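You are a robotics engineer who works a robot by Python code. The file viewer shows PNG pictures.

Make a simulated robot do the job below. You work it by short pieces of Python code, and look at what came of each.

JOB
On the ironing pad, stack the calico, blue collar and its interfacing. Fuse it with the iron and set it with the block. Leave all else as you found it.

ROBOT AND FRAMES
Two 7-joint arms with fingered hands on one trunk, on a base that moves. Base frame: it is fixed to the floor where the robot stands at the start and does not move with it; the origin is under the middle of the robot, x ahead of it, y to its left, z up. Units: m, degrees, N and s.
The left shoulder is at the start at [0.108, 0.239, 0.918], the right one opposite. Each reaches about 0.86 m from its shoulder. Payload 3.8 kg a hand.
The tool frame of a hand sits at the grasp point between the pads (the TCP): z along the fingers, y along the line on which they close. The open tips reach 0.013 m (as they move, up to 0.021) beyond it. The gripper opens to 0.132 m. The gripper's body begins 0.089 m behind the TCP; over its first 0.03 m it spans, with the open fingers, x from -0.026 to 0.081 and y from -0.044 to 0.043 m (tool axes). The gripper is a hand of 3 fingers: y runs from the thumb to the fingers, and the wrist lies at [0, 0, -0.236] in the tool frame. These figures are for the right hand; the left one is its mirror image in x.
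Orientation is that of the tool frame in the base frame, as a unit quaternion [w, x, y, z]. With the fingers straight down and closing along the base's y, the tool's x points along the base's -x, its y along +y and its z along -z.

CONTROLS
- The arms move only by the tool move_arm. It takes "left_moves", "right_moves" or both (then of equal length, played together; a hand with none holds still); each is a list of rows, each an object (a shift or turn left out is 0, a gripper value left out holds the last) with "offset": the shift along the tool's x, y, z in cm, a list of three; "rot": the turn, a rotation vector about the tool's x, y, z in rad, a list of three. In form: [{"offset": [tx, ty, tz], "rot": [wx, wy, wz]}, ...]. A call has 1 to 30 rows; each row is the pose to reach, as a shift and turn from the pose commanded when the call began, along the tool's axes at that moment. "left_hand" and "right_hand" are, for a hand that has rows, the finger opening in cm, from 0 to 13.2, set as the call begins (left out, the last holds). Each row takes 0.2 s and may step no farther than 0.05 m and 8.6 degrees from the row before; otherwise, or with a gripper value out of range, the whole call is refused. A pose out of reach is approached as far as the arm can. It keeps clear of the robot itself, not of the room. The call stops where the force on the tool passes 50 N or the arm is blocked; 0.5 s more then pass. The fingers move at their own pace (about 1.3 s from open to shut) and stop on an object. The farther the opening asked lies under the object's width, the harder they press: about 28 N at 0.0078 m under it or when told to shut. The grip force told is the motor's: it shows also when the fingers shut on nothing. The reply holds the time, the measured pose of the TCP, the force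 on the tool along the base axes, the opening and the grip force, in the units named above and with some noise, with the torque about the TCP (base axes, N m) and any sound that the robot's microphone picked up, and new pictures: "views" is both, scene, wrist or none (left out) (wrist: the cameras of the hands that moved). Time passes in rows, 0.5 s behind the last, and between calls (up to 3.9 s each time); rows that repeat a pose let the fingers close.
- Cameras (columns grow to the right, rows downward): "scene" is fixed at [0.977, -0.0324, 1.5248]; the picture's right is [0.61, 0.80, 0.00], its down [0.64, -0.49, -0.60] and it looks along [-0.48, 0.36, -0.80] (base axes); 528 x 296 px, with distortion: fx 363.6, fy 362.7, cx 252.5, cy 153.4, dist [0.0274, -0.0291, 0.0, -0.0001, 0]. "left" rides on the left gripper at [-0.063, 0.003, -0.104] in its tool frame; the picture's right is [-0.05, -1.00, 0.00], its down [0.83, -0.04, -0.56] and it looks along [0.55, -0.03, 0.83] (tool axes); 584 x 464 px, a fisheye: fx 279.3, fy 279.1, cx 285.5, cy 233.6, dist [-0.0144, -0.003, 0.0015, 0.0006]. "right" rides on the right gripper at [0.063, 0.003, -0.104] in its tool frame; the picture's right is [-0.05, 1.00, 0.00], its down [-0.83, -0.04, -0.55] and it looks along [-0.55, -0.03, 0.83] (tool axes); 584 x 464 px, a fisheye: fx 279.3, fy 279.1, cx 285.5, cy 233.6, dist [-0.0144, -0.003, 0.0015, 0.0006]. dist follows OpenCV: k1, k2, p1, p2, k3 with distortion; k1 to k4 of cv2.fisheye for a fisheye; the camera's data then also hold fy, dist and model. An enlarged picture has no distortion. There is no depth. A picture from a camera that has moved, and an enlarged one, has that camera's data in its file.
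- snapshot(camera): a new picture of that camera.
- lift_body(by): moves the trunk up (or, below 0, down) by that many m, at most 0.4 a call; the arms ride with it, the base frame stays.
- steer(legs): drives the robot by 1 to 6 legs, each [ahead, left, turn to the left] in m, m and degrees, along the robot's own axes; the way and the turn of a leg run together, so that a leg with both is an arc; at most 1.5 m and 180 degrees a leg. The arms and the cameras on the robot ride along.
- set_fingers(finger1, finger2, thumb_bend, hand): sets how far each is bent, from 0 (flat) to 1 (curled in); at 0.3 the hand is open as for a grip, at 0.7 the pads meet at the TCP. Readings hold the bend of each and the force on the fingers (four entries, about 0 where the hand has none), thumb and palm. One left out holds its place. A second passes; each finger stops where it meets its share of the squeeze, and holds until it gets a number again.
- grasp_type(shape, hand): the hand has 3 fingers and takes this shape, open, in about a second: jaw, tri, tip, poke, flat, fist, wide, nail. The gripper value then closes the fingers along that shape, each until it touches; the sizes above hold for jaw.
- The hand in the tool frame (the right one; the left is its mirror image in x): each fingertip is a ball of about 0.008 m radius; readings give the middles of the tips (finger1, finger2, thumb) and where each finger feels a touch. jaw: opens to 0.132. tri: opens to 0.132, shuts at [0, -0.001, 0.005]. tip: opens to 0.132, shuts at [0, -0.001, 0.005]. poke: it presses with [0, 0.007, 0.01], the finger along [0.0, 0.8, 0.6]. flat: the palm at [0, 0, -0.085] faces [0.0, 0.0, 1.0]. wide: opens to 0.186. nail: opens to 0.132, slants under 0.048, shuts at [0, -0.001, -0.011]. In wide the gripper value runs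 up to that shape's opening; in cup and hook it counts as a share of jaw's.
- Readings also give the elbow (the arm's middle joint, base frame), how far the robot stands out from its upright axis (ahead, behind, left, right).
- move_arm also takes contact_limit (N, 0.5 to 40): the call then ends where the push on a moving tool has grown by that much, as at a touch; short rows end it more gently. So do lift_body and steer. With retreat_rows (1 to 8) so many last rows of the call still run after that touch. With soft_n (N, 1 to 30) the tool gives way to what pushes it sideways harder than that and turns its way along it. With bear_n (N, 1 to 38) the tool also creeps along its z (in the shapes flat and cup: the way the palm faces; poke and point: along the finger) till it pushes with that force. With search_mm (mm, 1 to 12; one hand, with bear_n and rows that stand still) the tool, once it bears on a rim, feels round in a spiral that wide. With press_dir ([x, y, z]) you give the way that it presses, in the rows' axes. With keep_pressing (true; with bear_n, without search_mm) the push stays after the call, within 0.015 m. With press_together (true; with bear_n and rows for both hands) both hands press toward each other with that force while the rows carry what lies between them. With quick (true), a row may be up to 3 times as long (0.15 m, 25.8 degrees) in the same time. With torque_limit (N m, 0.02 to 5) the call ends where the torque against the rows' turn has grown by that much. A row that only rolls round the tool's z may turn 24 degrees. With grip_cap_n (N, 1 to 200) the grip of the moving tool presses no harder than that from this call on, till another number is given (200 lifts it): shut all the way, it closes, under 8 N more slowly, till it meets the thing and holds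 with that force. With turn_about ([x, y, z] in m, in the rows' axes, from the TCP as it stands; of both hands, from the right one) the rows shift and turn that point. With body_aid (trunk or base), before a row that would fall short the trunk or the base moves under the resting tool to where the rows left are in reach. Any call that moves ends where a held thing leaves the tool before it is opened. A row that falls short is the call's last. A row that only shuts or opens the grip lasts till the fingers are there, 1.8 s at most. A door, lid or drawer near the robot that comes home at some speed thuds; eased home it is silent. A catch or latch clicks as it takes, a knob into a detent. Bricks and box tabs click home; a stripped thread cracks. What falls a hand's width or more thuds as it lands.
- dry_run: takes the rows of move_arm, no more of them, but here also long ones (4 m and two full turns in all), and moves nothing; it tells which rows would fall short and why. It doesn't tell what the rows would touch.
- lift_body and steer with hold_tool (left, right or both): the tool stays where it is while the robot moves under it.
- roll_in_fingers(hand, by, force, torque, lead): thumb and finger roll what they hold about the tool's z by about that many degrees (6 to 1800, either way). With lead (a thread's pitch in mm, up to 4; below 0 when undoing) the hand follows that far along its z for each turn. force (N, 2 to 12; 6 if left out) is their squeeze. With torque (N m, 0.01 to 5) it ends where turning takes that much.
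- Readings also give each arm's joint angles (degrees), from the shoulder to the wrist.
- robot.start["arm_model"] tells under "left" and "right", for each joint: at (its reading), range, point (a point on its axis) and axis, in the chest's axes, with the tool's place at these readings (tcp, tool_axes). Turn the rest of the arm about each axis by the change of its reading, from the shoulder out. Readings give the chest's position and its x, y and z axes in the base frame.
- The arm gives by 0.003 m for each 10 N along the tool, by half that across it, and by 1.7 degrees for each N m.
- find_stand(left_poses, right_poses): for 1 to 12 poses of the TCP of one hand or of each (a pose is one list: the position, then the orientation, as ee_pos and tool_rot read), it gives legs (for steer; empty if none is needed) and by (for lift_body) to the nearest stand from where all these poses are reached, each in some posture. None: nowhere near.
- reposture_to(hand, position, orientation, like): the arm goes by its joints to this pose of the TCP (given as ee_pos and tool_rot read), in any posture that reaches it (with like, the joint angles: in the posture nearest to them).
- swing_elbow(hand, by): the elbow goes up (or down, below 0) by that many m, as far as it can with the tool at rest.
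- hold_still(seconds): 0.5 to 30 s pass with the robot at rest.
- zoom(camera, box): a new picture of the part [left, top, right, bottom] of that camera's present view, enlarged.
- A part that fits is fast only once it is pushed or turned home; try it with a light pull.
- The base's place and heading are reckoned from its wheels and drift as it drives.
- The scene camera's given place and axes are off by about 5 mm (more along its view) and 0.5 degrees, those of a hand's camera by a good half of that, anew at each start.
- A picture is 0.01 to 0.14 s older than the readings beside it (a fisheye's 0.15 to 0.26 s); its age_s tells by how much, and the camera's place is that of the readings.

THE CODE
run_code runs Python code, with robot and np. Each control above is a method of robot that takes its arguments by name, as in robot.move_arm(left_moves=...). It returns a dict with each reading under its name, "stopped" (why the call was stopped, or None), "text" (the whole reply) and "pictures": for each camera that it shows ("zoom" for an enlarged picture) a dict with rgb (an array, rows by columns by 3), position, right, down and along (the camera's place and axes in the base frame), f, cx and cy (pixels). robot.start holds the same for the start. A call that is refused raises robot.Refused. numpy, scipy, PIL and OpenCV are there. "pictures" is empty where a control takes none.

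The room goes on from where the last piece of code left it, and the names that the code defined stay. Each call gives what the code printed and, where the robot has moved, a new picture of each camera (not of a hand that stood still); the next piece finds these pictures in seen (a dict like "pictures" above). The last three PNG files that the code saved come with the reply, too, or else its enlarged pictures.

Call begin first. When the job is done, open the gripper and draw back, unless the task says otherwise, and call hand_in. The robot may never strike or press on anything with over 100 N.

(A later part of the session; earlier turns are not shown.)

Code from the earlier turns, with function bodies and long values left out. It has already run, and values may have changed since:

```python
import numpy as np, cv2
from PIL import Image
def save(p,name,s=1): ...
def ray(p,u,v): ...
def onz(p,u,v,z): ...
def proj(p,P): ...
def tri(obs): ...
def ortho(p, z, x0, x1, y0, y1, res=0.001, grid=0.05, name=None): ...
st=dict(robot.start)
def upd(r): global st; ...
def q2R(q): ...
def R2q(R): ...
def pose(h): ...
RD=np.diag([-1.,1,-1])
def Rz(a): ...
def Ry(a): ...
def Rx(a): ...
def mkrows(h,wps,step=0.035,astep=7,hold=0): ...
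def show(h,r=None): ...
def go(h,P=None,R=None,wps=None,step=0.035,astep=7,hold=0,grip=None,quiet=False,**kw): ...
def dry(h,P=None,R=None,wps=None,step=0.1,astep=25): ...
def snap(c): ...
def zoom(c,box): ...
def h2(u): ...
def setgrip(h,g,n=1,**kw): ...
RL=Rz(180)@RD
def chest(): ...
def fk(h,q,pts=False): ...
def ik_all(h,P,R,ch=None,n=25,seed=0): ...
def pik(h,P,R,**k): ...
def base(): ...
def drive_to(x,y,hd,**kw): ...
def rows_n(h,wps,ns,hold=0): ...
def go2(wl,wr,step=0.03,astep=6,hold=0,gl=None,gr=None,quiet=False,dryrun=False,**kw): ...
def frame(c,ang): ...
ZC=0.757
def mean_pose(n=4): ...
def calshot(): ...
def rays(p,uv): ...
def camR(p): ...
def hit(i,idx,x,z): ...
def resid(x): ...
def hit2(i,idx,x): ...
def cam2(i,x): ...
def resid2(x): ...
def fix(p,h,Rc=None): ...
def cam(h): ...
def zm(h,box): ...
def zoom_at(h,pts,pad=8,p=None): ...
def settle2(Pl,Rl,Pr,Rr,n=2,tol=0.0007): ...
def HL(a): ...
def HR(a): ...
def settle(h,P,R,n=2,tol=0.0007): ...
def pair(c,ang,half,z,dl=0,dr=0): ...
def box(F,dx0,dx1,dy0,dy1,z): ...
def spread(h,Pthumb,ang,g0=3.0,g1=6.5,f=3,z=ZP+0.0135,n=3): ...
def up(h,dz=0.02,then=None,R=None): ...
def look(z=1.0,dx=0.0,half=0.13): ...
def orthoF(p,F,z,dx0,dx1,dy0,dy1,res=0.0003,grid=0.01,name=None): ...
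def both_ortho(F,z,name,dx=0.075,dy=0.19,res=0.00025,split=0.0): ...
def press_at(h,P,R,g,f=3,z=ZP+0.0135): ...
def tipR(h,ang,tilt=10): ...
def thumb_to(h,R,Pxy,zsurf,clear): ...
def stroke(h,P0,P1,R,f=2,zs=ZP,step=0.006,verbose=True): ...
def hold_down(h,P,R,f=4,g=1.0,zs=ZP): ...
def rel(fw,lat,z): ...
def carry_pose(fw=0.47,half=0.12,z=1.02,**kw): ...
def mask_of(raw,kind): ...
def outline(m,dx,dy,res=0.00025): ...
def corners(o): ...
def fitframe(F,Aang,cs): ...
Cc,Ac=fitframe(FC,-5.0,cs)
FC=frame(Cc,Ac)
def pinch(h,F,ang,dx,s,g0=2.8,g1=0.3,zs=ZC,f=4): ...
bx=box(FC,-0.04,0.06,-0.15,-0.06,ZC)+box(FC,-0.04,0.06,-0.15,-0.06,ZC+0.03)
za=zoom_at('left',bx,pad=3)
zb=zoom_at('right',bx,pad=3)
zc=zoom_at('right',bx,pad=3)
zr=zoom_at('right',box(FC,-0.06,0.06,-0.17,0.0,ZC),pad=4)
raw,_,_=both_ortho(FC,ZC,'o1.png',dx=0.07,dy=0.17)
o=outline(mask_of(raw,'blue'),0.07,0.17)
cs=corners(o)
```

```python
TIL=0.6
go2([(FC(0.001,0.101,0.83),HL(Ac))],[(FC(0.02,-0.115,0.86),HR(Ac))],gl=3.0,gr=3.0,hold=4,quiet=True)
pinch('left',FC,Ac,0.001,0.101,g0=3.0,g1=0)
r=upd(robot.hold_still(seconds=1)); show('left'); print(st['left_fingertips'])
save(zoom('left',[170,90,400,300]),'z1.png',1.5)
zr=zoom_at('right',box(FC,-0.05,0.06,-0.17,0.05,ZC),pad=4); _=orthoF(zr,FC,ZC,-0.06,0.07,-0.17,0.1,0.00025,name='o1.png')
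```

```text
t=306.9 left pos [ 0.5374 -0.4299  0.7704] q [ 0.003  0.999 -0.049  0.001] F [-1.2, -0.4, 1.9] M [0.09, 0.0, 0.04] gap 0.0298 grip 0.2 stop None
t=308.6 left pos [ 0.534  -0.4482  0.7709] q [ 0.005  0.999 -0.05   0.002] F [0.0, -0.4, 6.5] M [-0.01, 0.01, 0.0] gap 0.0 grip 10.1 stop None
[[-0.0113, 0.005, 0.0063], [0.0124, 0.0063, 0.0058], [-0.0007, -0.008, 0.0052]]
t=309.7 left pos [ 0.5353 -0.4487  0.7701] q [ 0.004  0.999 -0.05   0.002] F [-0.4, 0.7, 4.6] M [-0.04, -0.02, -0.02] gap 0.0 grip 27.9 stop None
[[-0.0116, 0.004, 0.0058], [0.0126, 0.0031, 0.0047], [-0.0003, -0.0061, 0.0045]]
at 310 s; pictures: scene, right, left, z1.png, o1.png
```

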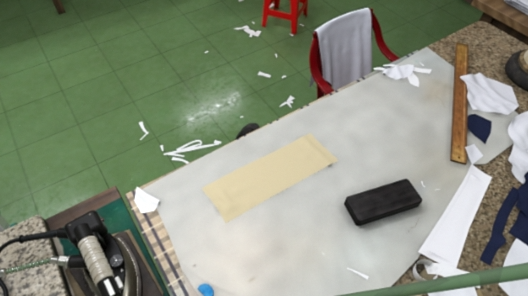

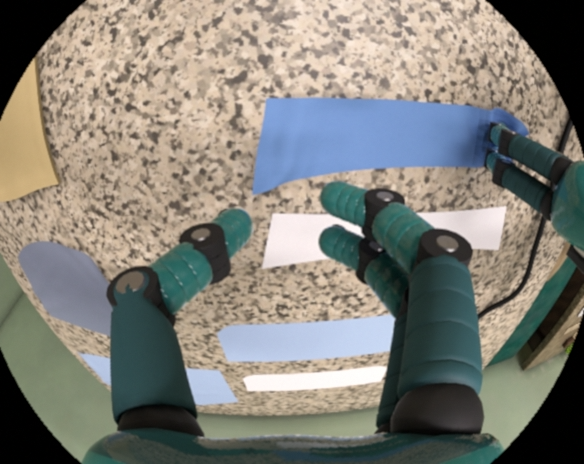

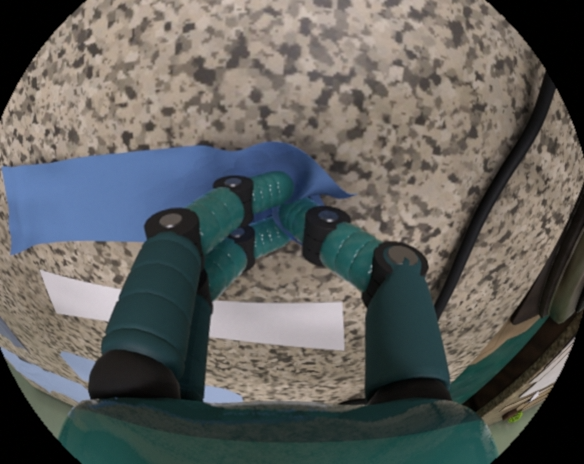

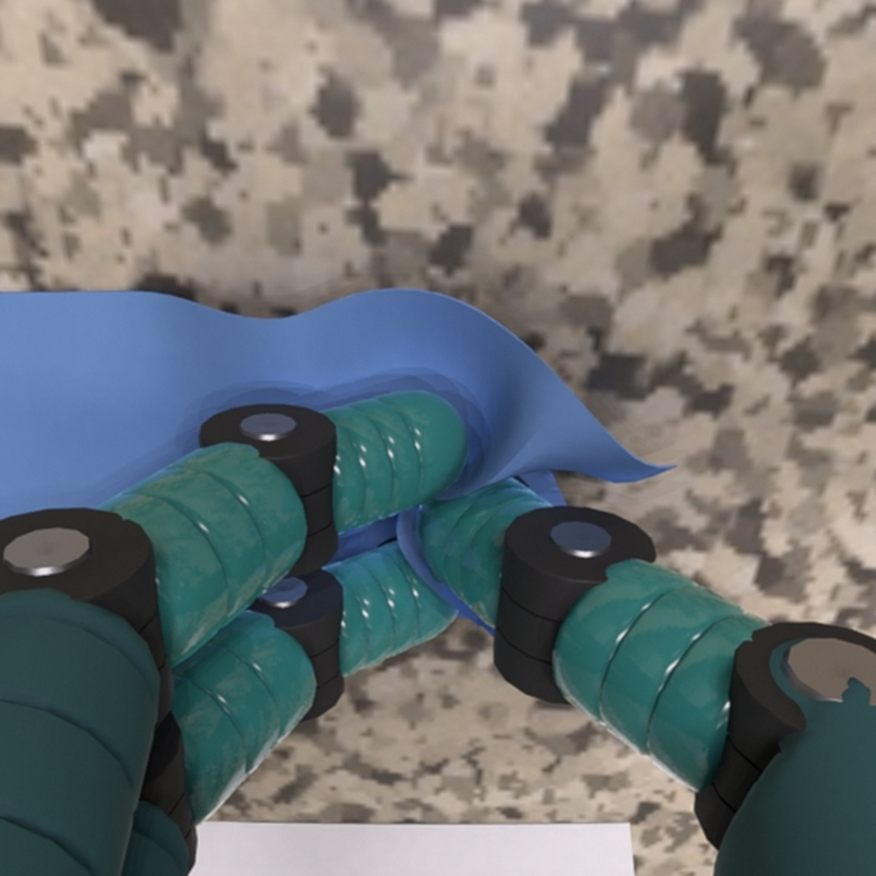

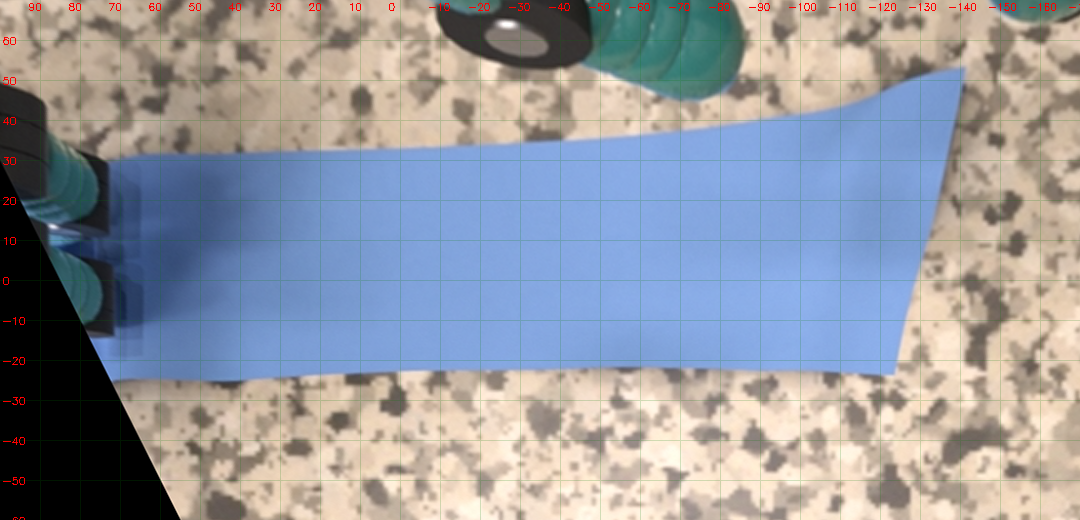

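```python
pinch('right',FC,Ac+2,0.009,0.094,g0=3.0,g1=0)
r=upd(robot.hold_still(seconds=1.5)); show('left'); show('right'); print(st['left_fingertips'],st['right_fingertips'])
save(zoom('right',[170,90,400,300]),'z1.png',1.5)
pl,Rl=pose('left'); pr,Rr=pose('right')
r=go2([(pl+[0,0,0.04],Rl)],[(pr+[0,0,0.04],Rr)],step=0.006,hold=3)
save(snap('left'),'l.png',2); save(snap('right'),'r.png',2)
```

```text
t=314.4 right pos [ 0.5241 -0.6242  0.77  ] q [-0.001  0.036  0.999  0.002] F [-0.3, 0.4, 5.3] M [-0.02, -0.01, 0.0] gap 0.0277 grip 0.1 stop None
t=316.2 right pos [ 0.5248 -0.606   0.7698] q [0.002 0.036 0.999 0.004] F [1.2, 0.1, 2.0] M [-0.03, 0.0, -0.01] gap 0.0002 grip 27.8 stop None
[[0.0123, 0.0005, 0.0047], [-0.0121, 0.0021, 0.0044], [-0.0005, -0.0049, 0.0042]]
t=317.8 left pos [ 0.5354 -0.4486  0.7701] q [ 0.004  0.999 -0.05   0.002] F [-0.4, 0.7, 4.3] M [0.0, -0.03, 0.0] gap 0.0 grip 28.0 stop None
t=317.8 right pos [ 0.5252 -0.6058  0.7699] q [0.002 0.036 0.999 0.004] F [-0.2, 0.6, 0.4] M [0.0, 0.02, 0.02] gap 0.0002 grip 28.1 stop None
[[-0.0116, 0.004, 0.0058], [0.0126, 0.0031, 0.0047], [-0.0003, -0.0061, 0.0045]] [[0.0129, -0.0061, 0.0016], [-0.0119, -0.0091, 0.0013], [0.0001, 0.007, -0.0013]]
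t=320.5 left pos [ 0.5356 -0.4469  0.8101] q [ 0.004  0.999 -0.05   0.001] F [-0.1, -0.1, -0.6] M [0.02, -0.03, 0.0] gap 0.0 grip 27.8 stop None
t=320.5 right pos [ 0.5261 -0.6056  0.8093] q [0.002 0.036 0.999 0.005] F [0.1, 0.3, 0.4] M [0.01, -0.02, 0.04] gap 0.0002 grip 28.4 stop None
at 321 s; pictures: scene, right, left, z1.png, l.png, r.png
```

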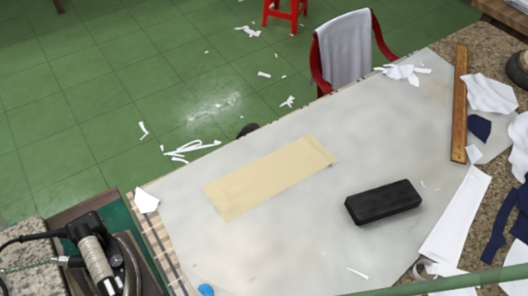

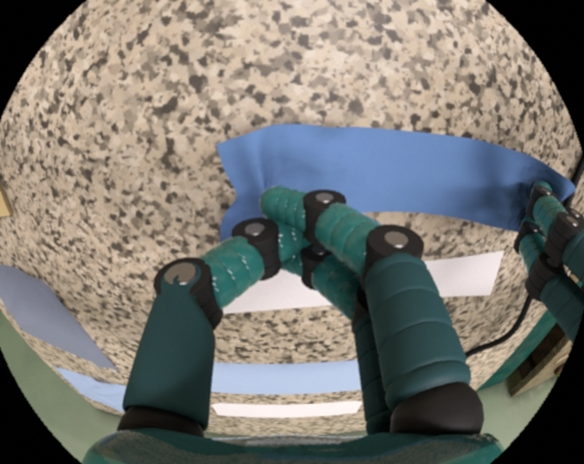

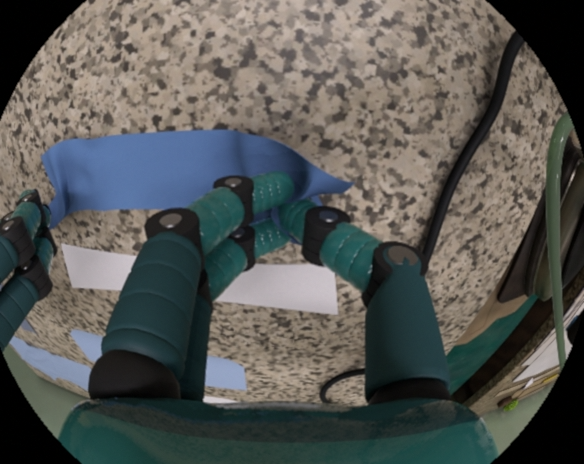

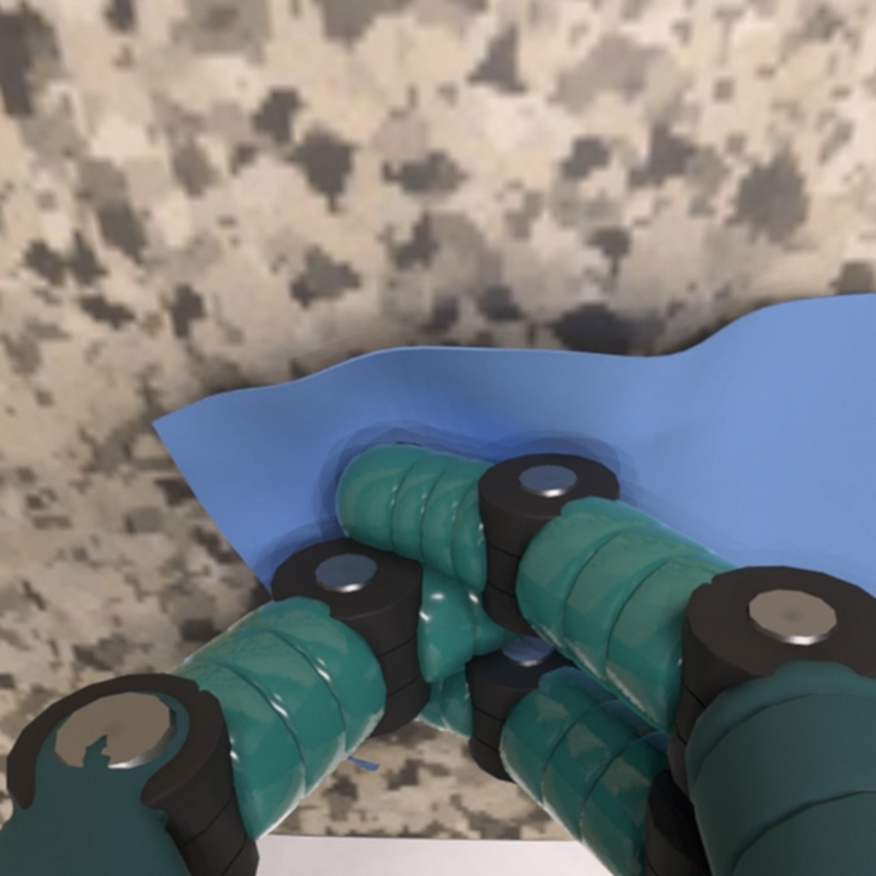

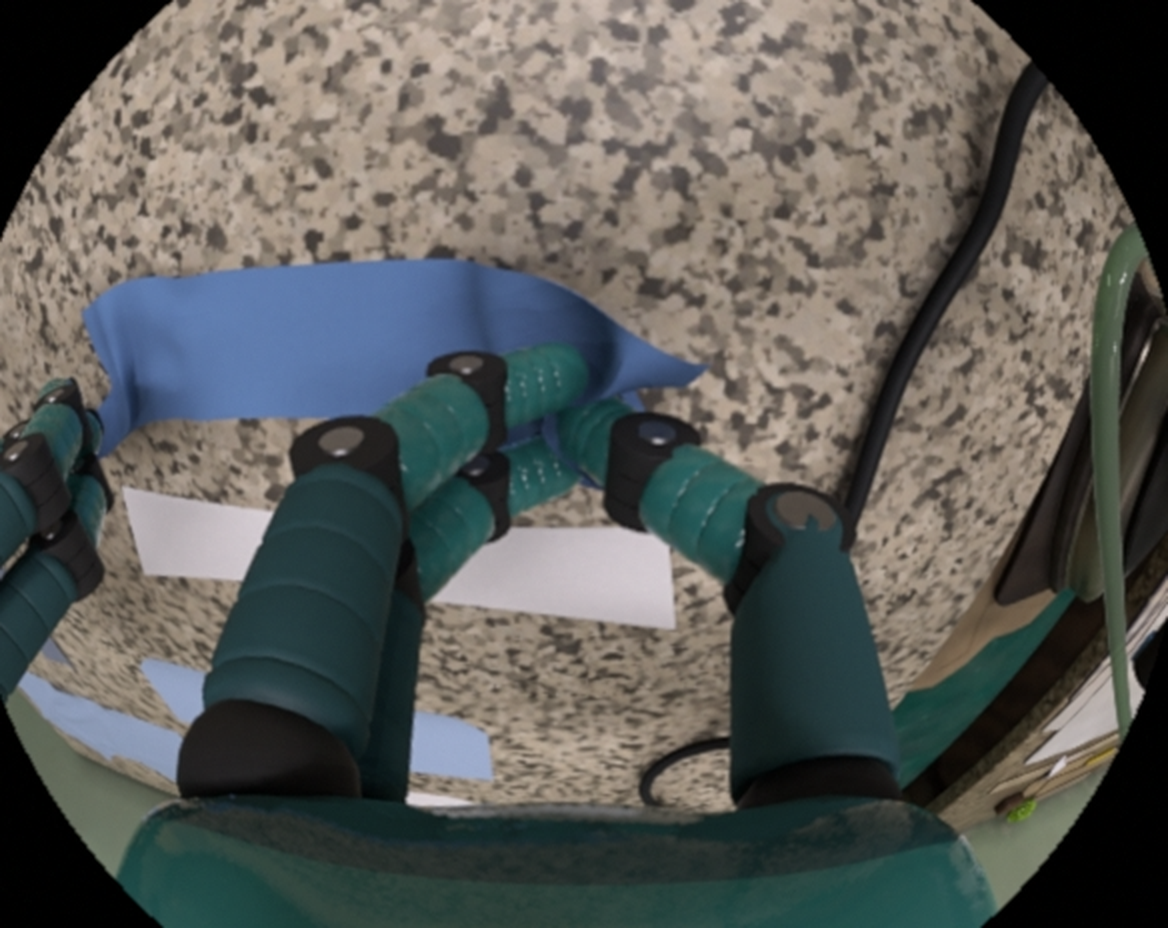

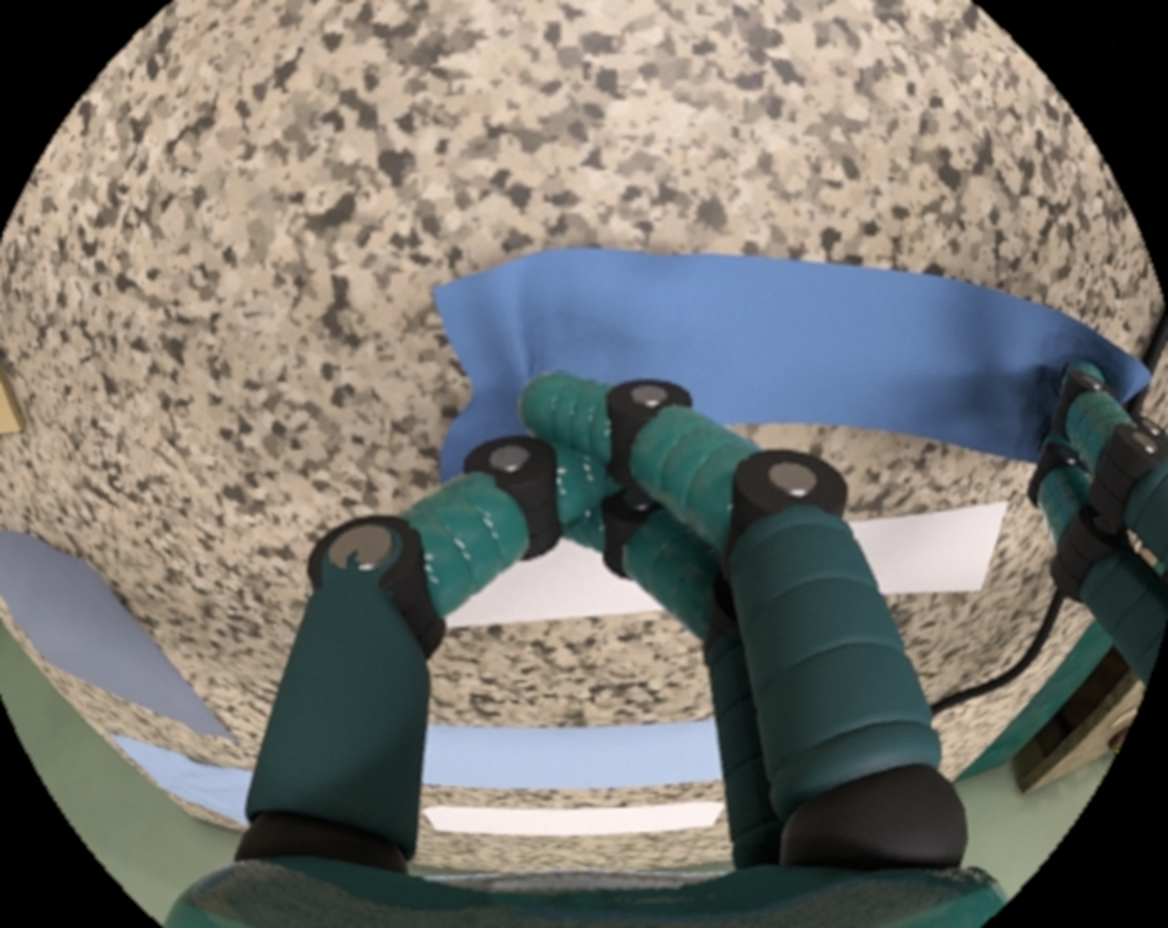

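```python
pr,Rr=pose('right')
go('right',pr+[0,-0.02,0.04],Rr,quiet=True); setgrip('right',4.0); print(st['right_fingertips'])
pl,Rl=pose('left'); go('left',[pl[0],pl[1],0.775],Rl,step=0.006,quiet=True)
r=upd(robot.move_arm(left_moves=[{}]*6,bear_n=4,keep_pressing=True)); show('left',r)
go('right',FC(0.02,-0.115,0.87),HR(Ac),quiet=True,hold=2)
zr=zoom_at('right',box(FC,-0.05,0.06,-0.17,0.05,ZC),pad=4); _=orthoF(zr,FC,ZC,-0.06,0.07,-0.17,0.1,0.00025,name='o1.png')
save(zoom('left',[0,120,120,280]),'z1.png',1.3)
```

```text
[[0.0122, 0.0278, 0.0059], [-0.0116, 0.0274, 0.0049], [0.0009, -0.0292, 0.0052]]
t=328.4 left pos [ 0.5359 -0.4494  0.7726] q [ 0.004  0.999 -0.05   0.002] F [-0.2, 0.2, 4.3] M [0.01, -0.01, 0.03] gap 0.0 grip 28.3 stop None
at 330 s; pictures: scene, right, left, o1.png, z1.png
```

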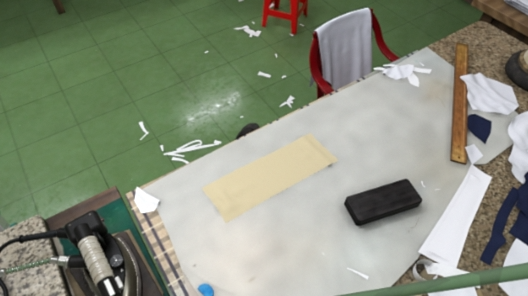

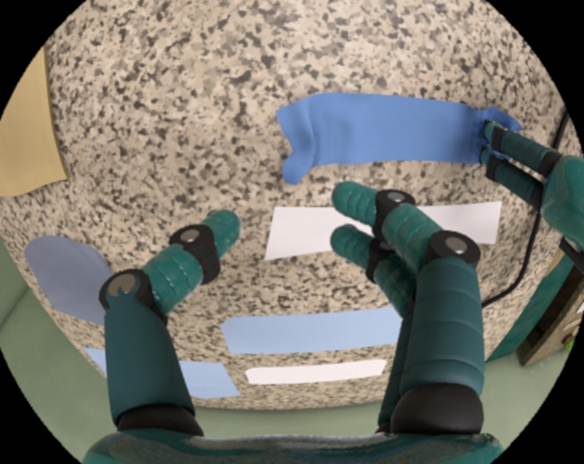

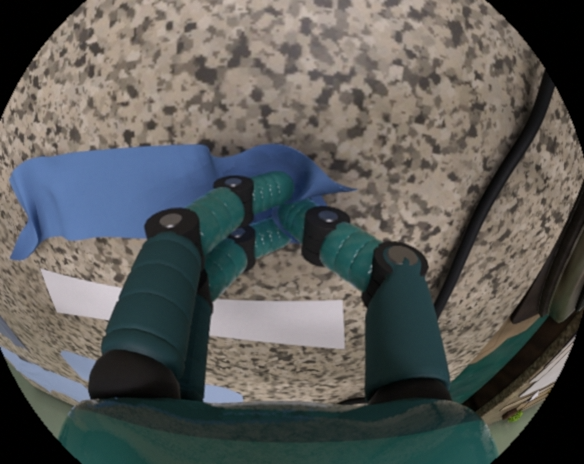

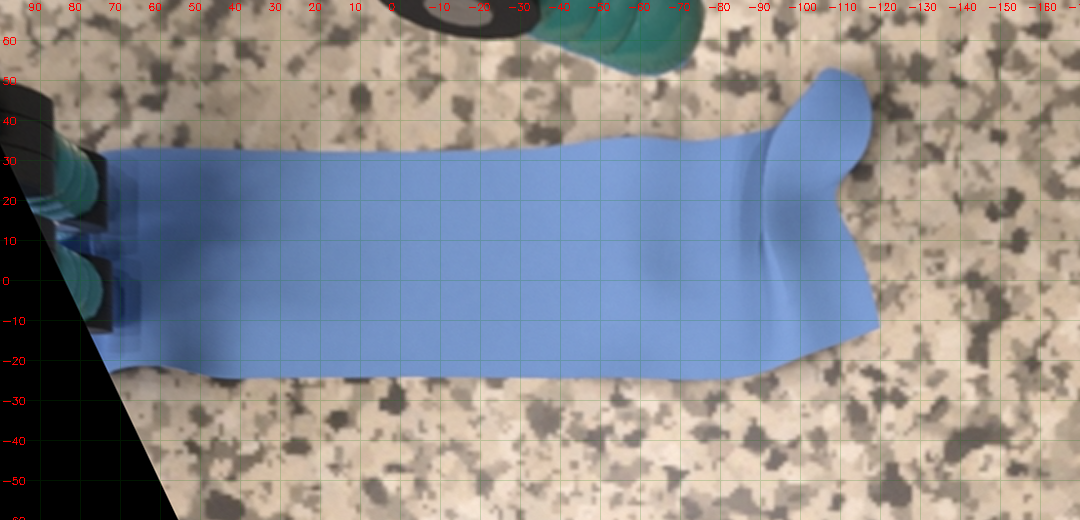

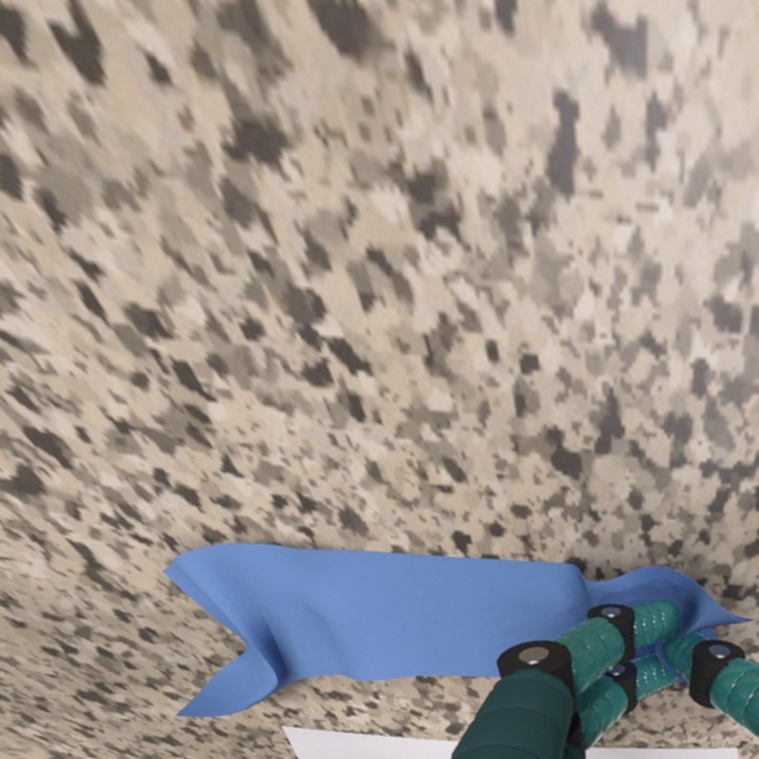

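```python
for cap in (12,6):
    setgrip('right',3.0); r=setgrip('right',0,grip_cap_n=cap); print(cap,st['clock'],st['right_grasp_force'],st['right_fingertips'])
    r=upd(robot.hold_still(seconds=1.5)); print('   ',st['right_grasp_force'],st['right_fingertips'])
setgrip('right',2.0,grip_cap_n=200)
go('right',FC(0,-0.11,0.83),tipR('right',Ac),quiet=True)
stroke('right',FC(0.012,-0.104,0),FC(0.012,-0.150,0),tipR('right',Ac),f=2,zs=ZC)
go('right',FC(0.02,-0.12,0.87),HR(Ac),quiet=True,hold=2,grip=4)
zr=zoom_at('right',box(FC,-0.05,0.06,-0.17,0.05,ZC),pad=4); _=orthoF(zr,FC,ZC,-0.06,0.07,-0.17,0.1,0.00025,name='o1.png')
save(zoom('left',[0,120,120,280]),'z1.png',1.3)
```

```text
12 332.2 11.9 [[0.0124, 0.0044, 0.0051], [-0.0118, 0.0048, 0.0051], [0.0001, -0.0059, 0.0031]]
    11.9 [[0.012, 0.0016, 0.0037], [-0.0114, 0.003, 0.004], [0.0003, -0.0041, 0.0016]]
6 336.4 5.9 [[0.0116, 0.0054, 0.0061], [-0.0118, 0.0058, 0.0053], [0.0003, -0.0055, 0.0041]]
    5.6 [[0.012, 0.0045, 0.0049], [-0.0116, 0.006, 0.004], [0.0002, -0.0026, 0.0031]]
t=344.0 right pos [ 0.5286 -0.6149  0.7736] q [0.004 0.049 0.995 0.089] F [1.1, -0.3, -0.6] M [-0.03, -0.02, 0.03] gap 0.0195 grip 0.1 stop None
t=346.1 right pos [ 0.5228 -0.6599  0.7735] q [0.005 0.049 0.995 0.088] F [-0.6, 1.7, 2.9] M [0.01, -0.02, 0.0] gap 0.0198 grip 0.1 stop None
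at 349 s; pictures: scene, right, o1.png, z1.png
```

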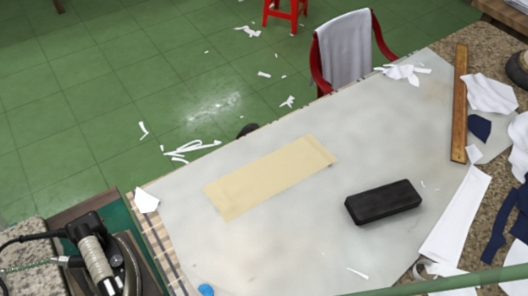

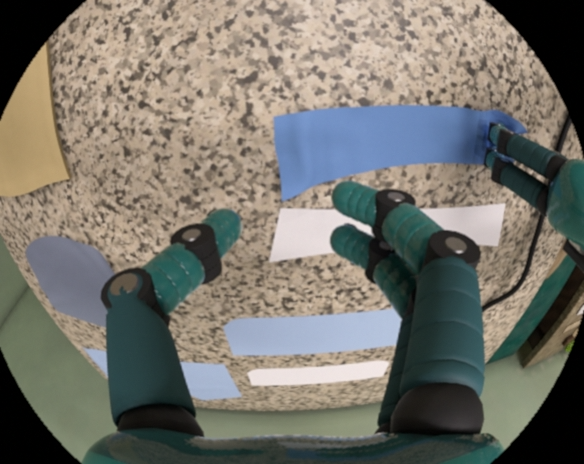

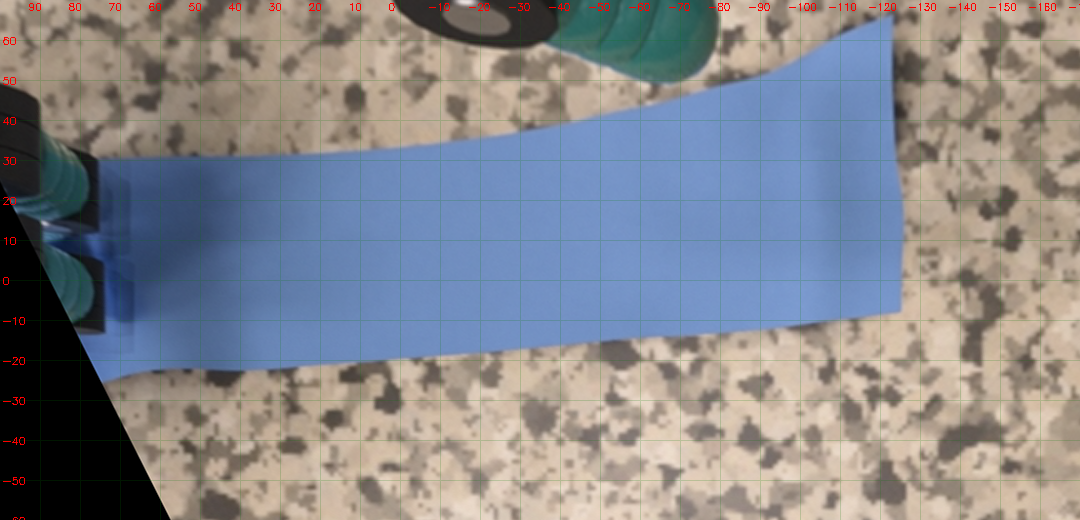

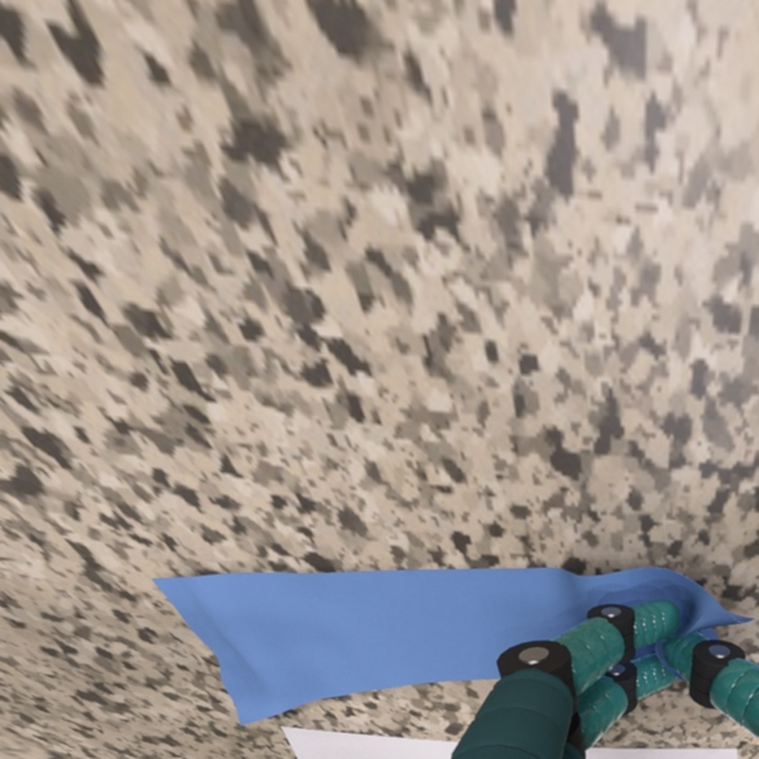

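```python
print('left bend',st['left_bend'],st['left_fingertips'])
def pinch2(h,P,ang,g0=3.0,zs=ZC,f=4,til=1.0,cap=10,d=None):
    R=tipR(h,ang,til); P=np.array([P[0],P[1],zs+0.018])
    go(h,P+[0,0,0.02],R,quiet=True,grip=g0,hold=2); go(h,P,R,quiet=True,hold=1,step=0.01); settle(h,P,R)
    r=upd(robot.move_arm(**{h+'_moves':[{}]*8},bear_n=f)); show(h,r)
    d=g0/2+0.1 if d is None else d
    rows=[{'offset':[0,d/2,0]}]+[{'offset':[0,d,0]}]*5
    r=upd(robot.move_arm(**{h+'_moves':rows,h+'_hand':0},bear_n=f,grip_cap_n=cap)); show(h,r); print(st[h+'_fingertips'],st[h+'_bend'])
pinch2('right',FC(0.019,-0.086,0),Ac+9,g0=3.2,d=1.5)
for i in range(2):
    r=upd(robot.hold_still(seconds=0.7)); print(st['right_grasp_force'],st['right_fingertips'],st['right_bend'])
save(zoom('right',[170,90,400,300]),'z1.png',1.5)
save(zoom('left',[0,130,120,280]),'z2.png',1.3)
```

```text
left bend [0.71, 0.72, 0.7] [[-0.0116, 0.004, 0.0058], [0.0126, 0.0031, 0.0047], [-0.0003, -0.0061, 0.0045]]
t=354.3 right pos [ 0.5345 -0.6177  0.7701] q [-0.001 -0.026  1.     0.006] F [-0.2, 0.4, 3.7] M [-0.1, -0.01, -0.03] gap 0.0315 grip 0.1 stop None
t=356.0 right pos [ 0.5339 -0.6035  0.7702] q [-0.001 -0.026  1.     0.008] F [-0.3, -0.1, 7.8] M [-0.02, -0.02, 0.04] gap 0.0 grip 4.9 stop None
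[[0.0118, 0.0039, 0.0066], [-0.0124, 0.0049, 0.0064], [0.0004, -0.0108, 0.0053]] [0.71, 0.71, 0.7]
10.1 [[0.0122, 0.0006, 0.0052], [-0.0114, 0.0043, 0.0065], [-0.0001, -0.01, 0.0036]] [0.73, 0.71, 0.7]
9.9 [[0.0122, 0.0006, 0.0052], [-0.0114, 0.0043, 0.0065], [-0.0001, -0.01, 0.0036]] [0.73, 0.71, 0.7]
at 358 s; pictures: scene, right, z1.png, z2.png
```

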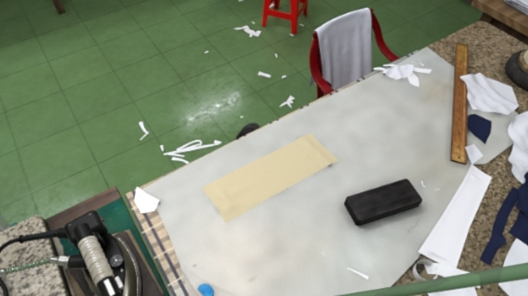

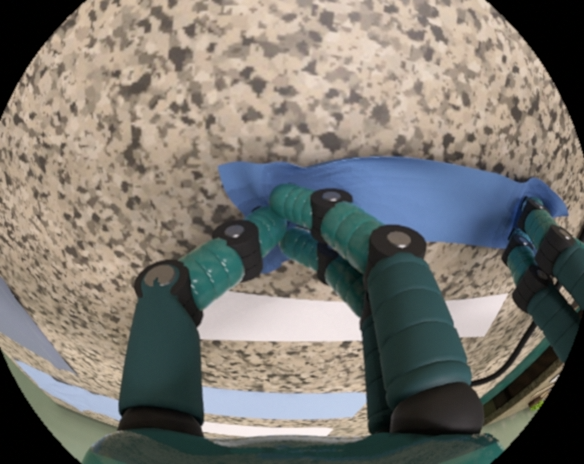

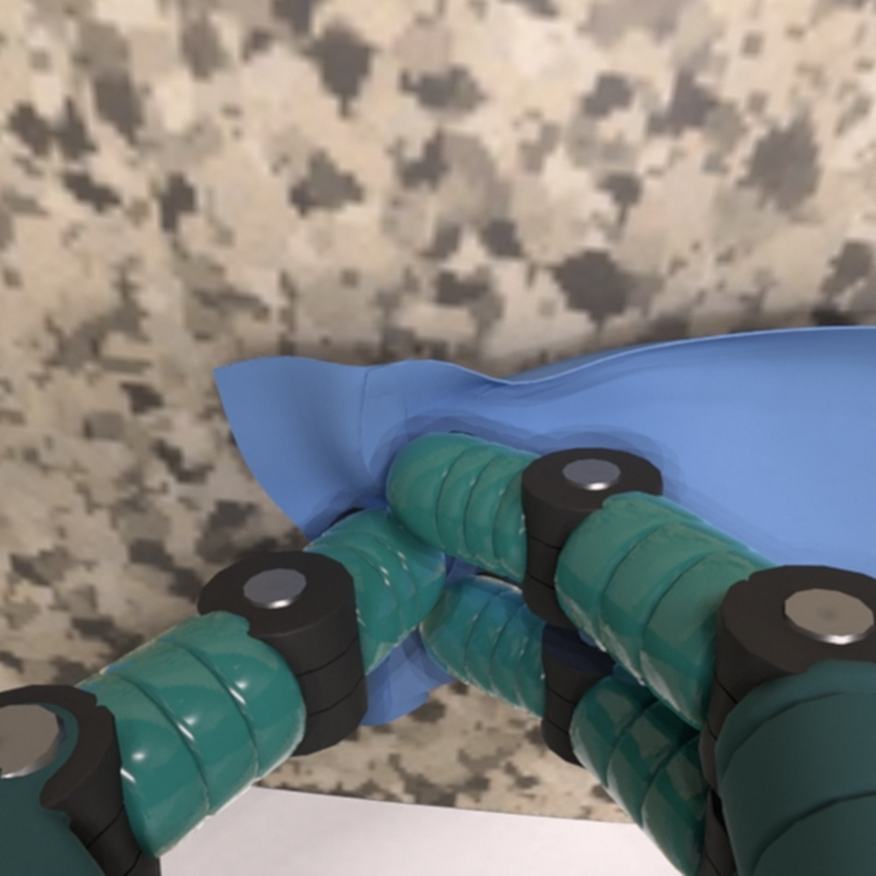

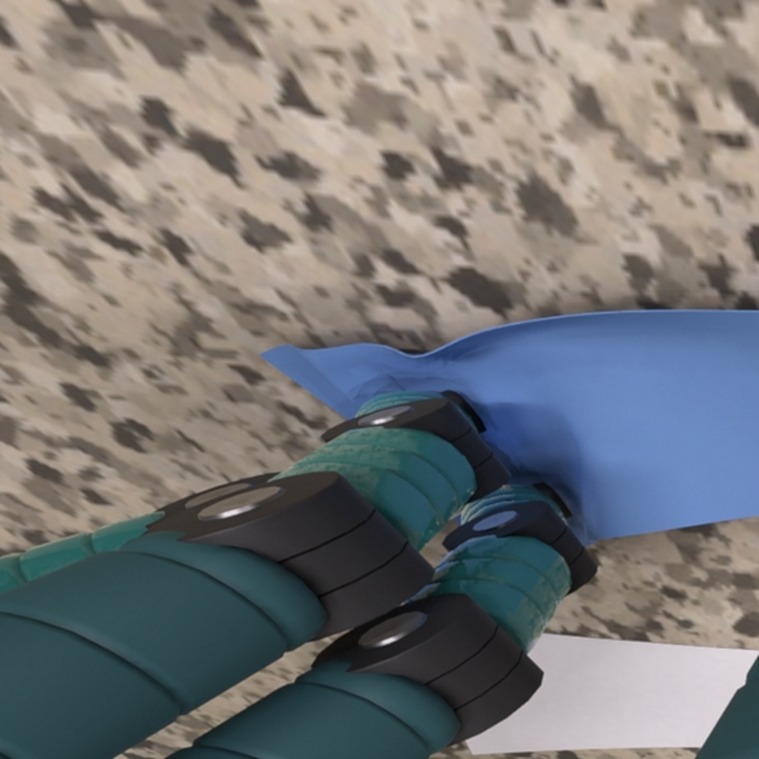

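```python
pl,Rl=pose('left'); pr,Rr=pose('right')
r=go2([(np.array([pl[0],pl[1],0.812]),Rl)],[(np.array([pr[0]-0.003,pr[1]+0.001,0.812]),Rr)],step=0.006,hold=3)
print(st['right_fingertips'])
save(snap('left'),'l.png',2); save(snap('right'),'r.png',2)
```

```text
t=362.4 left pos [ 0.5356 -0.4479  0.8095] q [ 0.004  0.999 -0.05   0.001] F [-0.2, -0.1, 0.0] M [0.02, 0.06, -0.01] gap 0.0 grip 27.9 stop None
t=362.4 right pos [ 0.5319 -0.6029  0.8115] q [-0.001 -0.026  1.     0.006] F [0.3, -0.5, -0.4] M [0.01, 0.02, 0.01] gap 0.0 grip 9.8 stop None
[[0.0117, 0.0006, 0.0048], [-0.0114, 0.0043, 0.0065], [0.0, -0.0078, 0.0038]]
at 363 s; pictures: scene, right, left, l.png, r.png
```

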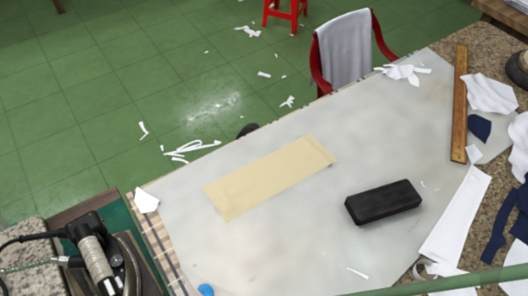

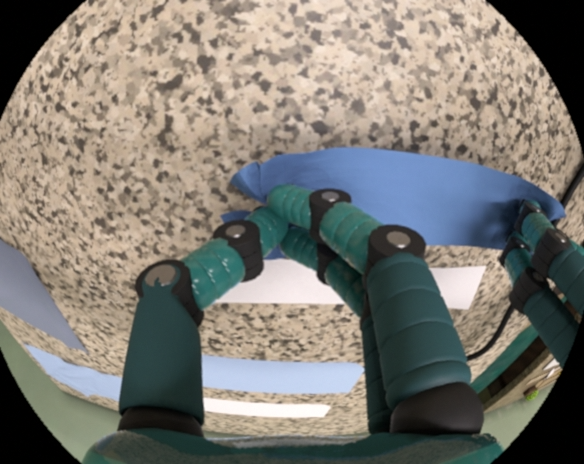

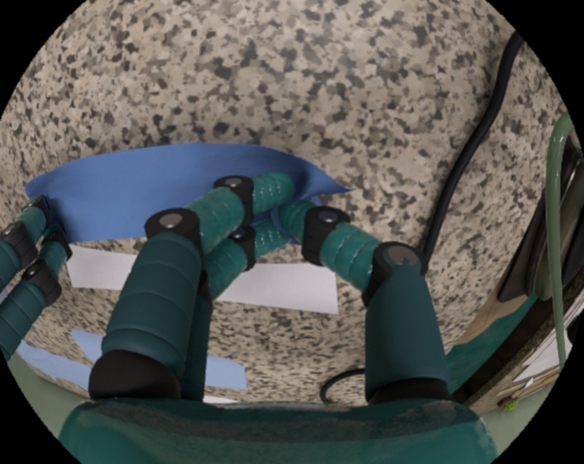

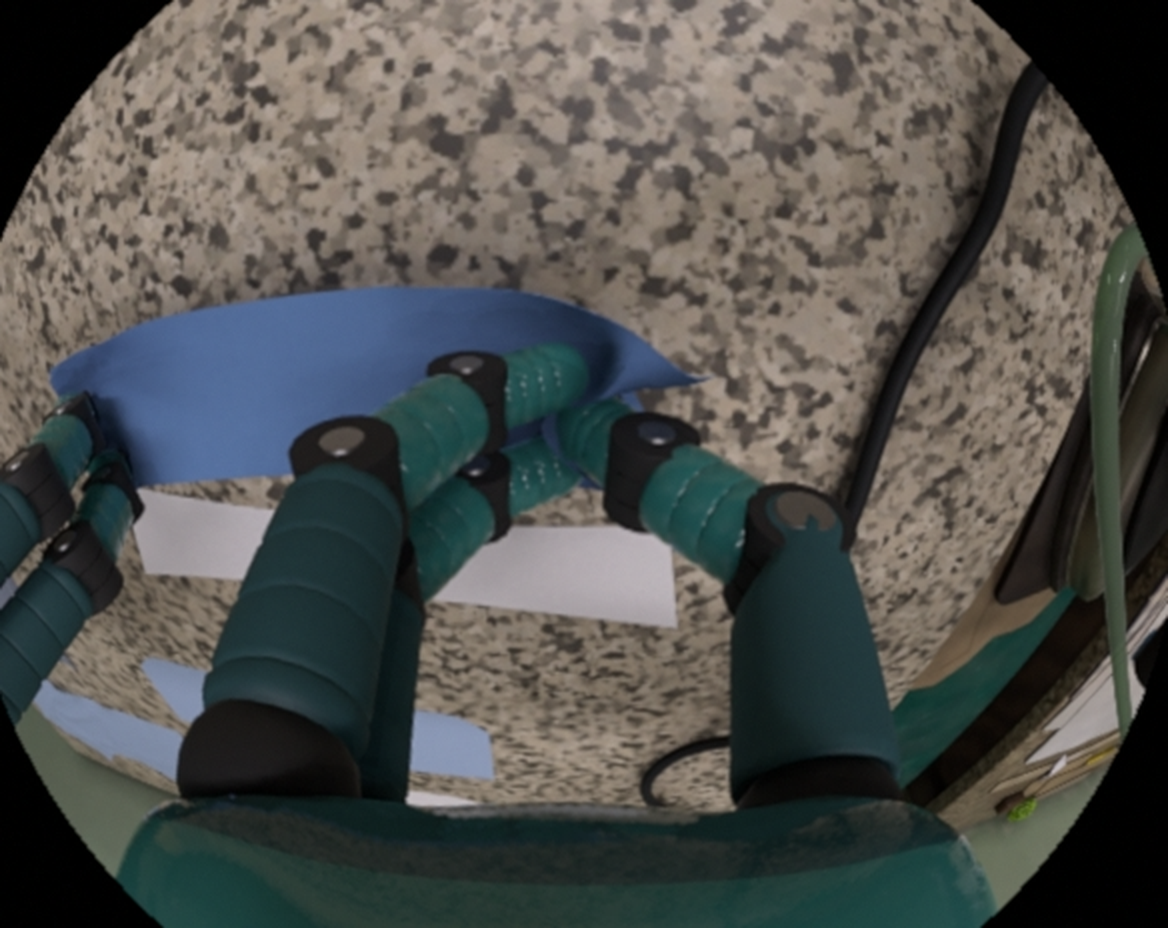

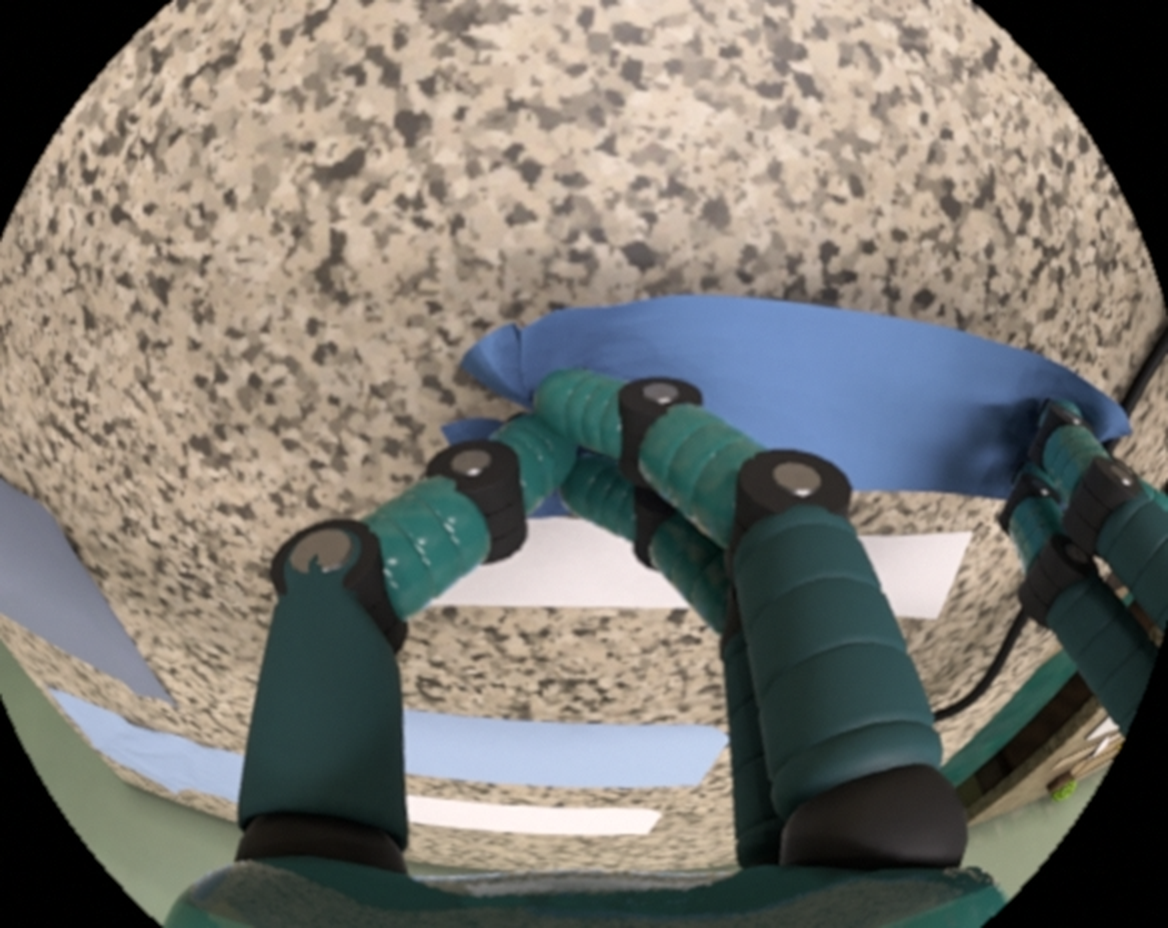

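```python
TIL=0.6
def pairH(c,ang,half,z,dl=0,dr=0):
    f=frame(c,ang); return [(f(0,half,z),HL(ang+dl))],[(f(0,-half,z),HR(ang+dr))]
r=go2(*pairH((0.533,-0.525),-2.5,0.076,0.86,-3,1),step=0.01,quiet=True)
c=rel(0.46,-0.03,0)
r=go2(*pairH(c,-5.5,0.076,1.02,-3,1),step=0.015,hold=1)
r=upd(robot.steer(legs=[[0,0.735,0]])); print(st['robot x, y, heading'],st['stopped']); show('left'); show('right')
```

```text
t=372.2 left pos [ 0.505  -0.4599  1.0197] q [ 0.006  0.997 -0.075  0.   ] F [-0.8, 0.1, 0.3] M [0.0, -0.05, 0.04] gap 0.0 grip 28.2 stop None
t=372.2 right pos [ 0.4902 -0.6085  1.0195] q [0.    0.039 0.999 0.005] F [-0.1, -1.5, -0.6] M [0.0, -0.01, -0.02] gap 0.0 grip 9.7 stop None
[0.1162, 0.272, -6.7] None
t=379.1 left pos [0.583  0.2684 1.02  ] q [ 0.006  0.997 -0.083  0.   ] F [0.3, -0.5, 0.1] M [-0.03, 0.01, -0.04] gap 0.0 grip 28.2 stop None
t=379.1 right pos [0.5659 0.1182 1.0196] q [0.    0.048 0.999 0.003] F [0.0, -0.7, 0.2] M [-0.02, 0.0, 0.0] gap 0.0 grip 9.7 stop None
at 379 s; pictures: scene, right, left
```

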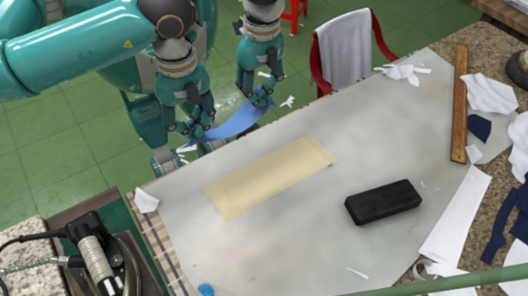

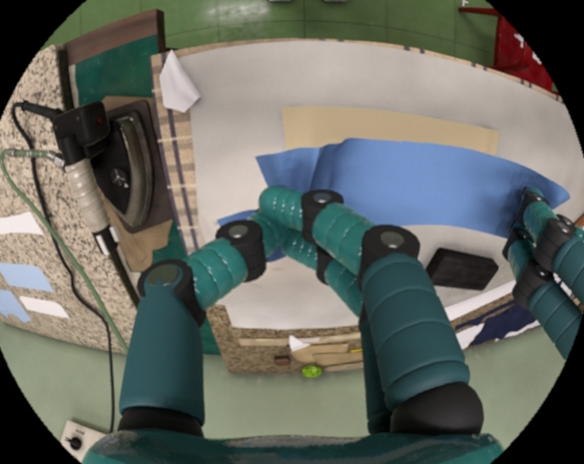

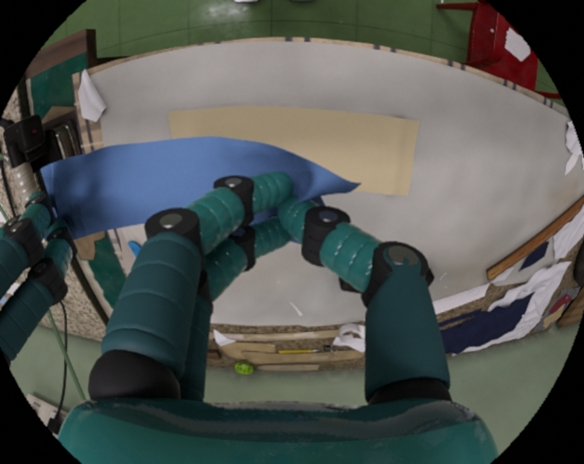

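```python
print(st['right_fingertips'])
ZV=0.785
Ls=fix(seen['left'],'left'); Rs=fix(seen['right'],'right')
NL=onz(Ls,418.5,120,ZV); FL=onz(Ls,409,194,ZV); NR=onz(Rs,282.5,106,ZV)
print(NL,FL,NR,onz(Ls,168,112,ZV),onz(Rs,498,129,ZV))
d=NL-NR; AP=-np.degrees(np.arctan2(d[0],d[1])); C=((FL+NR)/2)[:2]; print(C,AP); FP=frame(C,AP)
r=go2(*pairH(FP(0,0.004,0),AP,0.076,0.86,-3,1),step=0.015,hold=2)
print(st['right_fingertips'])
save(zoom('scene',[190,110,350,230]),'z2.png',2)
```

```text
[[0.0124, -0.0031, 0.0029], [-0.0114, 0.0043, 0.0065], [0.0001, -0.007, 0.0035]]
[0.59225369 0.44105484 0.785     ] [0.70176921 0.43420503 0.785     ] [0.54757596 0.12117809 0.785     ] [0.5480965  0.11977707 0.785     ] [0.59080284 0.43870335 0.785     ]
[0.62467258 0.27769156] -7.9511615085092275
t=382.1 left pos [0.6371 0.3573 0.8598] q [ 0.006  0.995 -0.096 -0.001] F [-0.4, -0.4, -0.4] M [-0.01, -0.03, 0.0] gap 0.0 grip 27.9 stop None
t=382.1 right pos [0.6136 0.207  0.8605] q [0.001 0.061 0.998 0.007] F [0.7, 0.0, 0.2] M [0.0, 0.0, 0.0] gap 0.0 grip 9.8 stop None
[[0.0124, -0.0031, 0.0029], [-0.0114, 0.0043, 0.0065], [0.0001, -0.007, 0.0035]]
at 382 s; pictures: scene, right, left, z2.png
```

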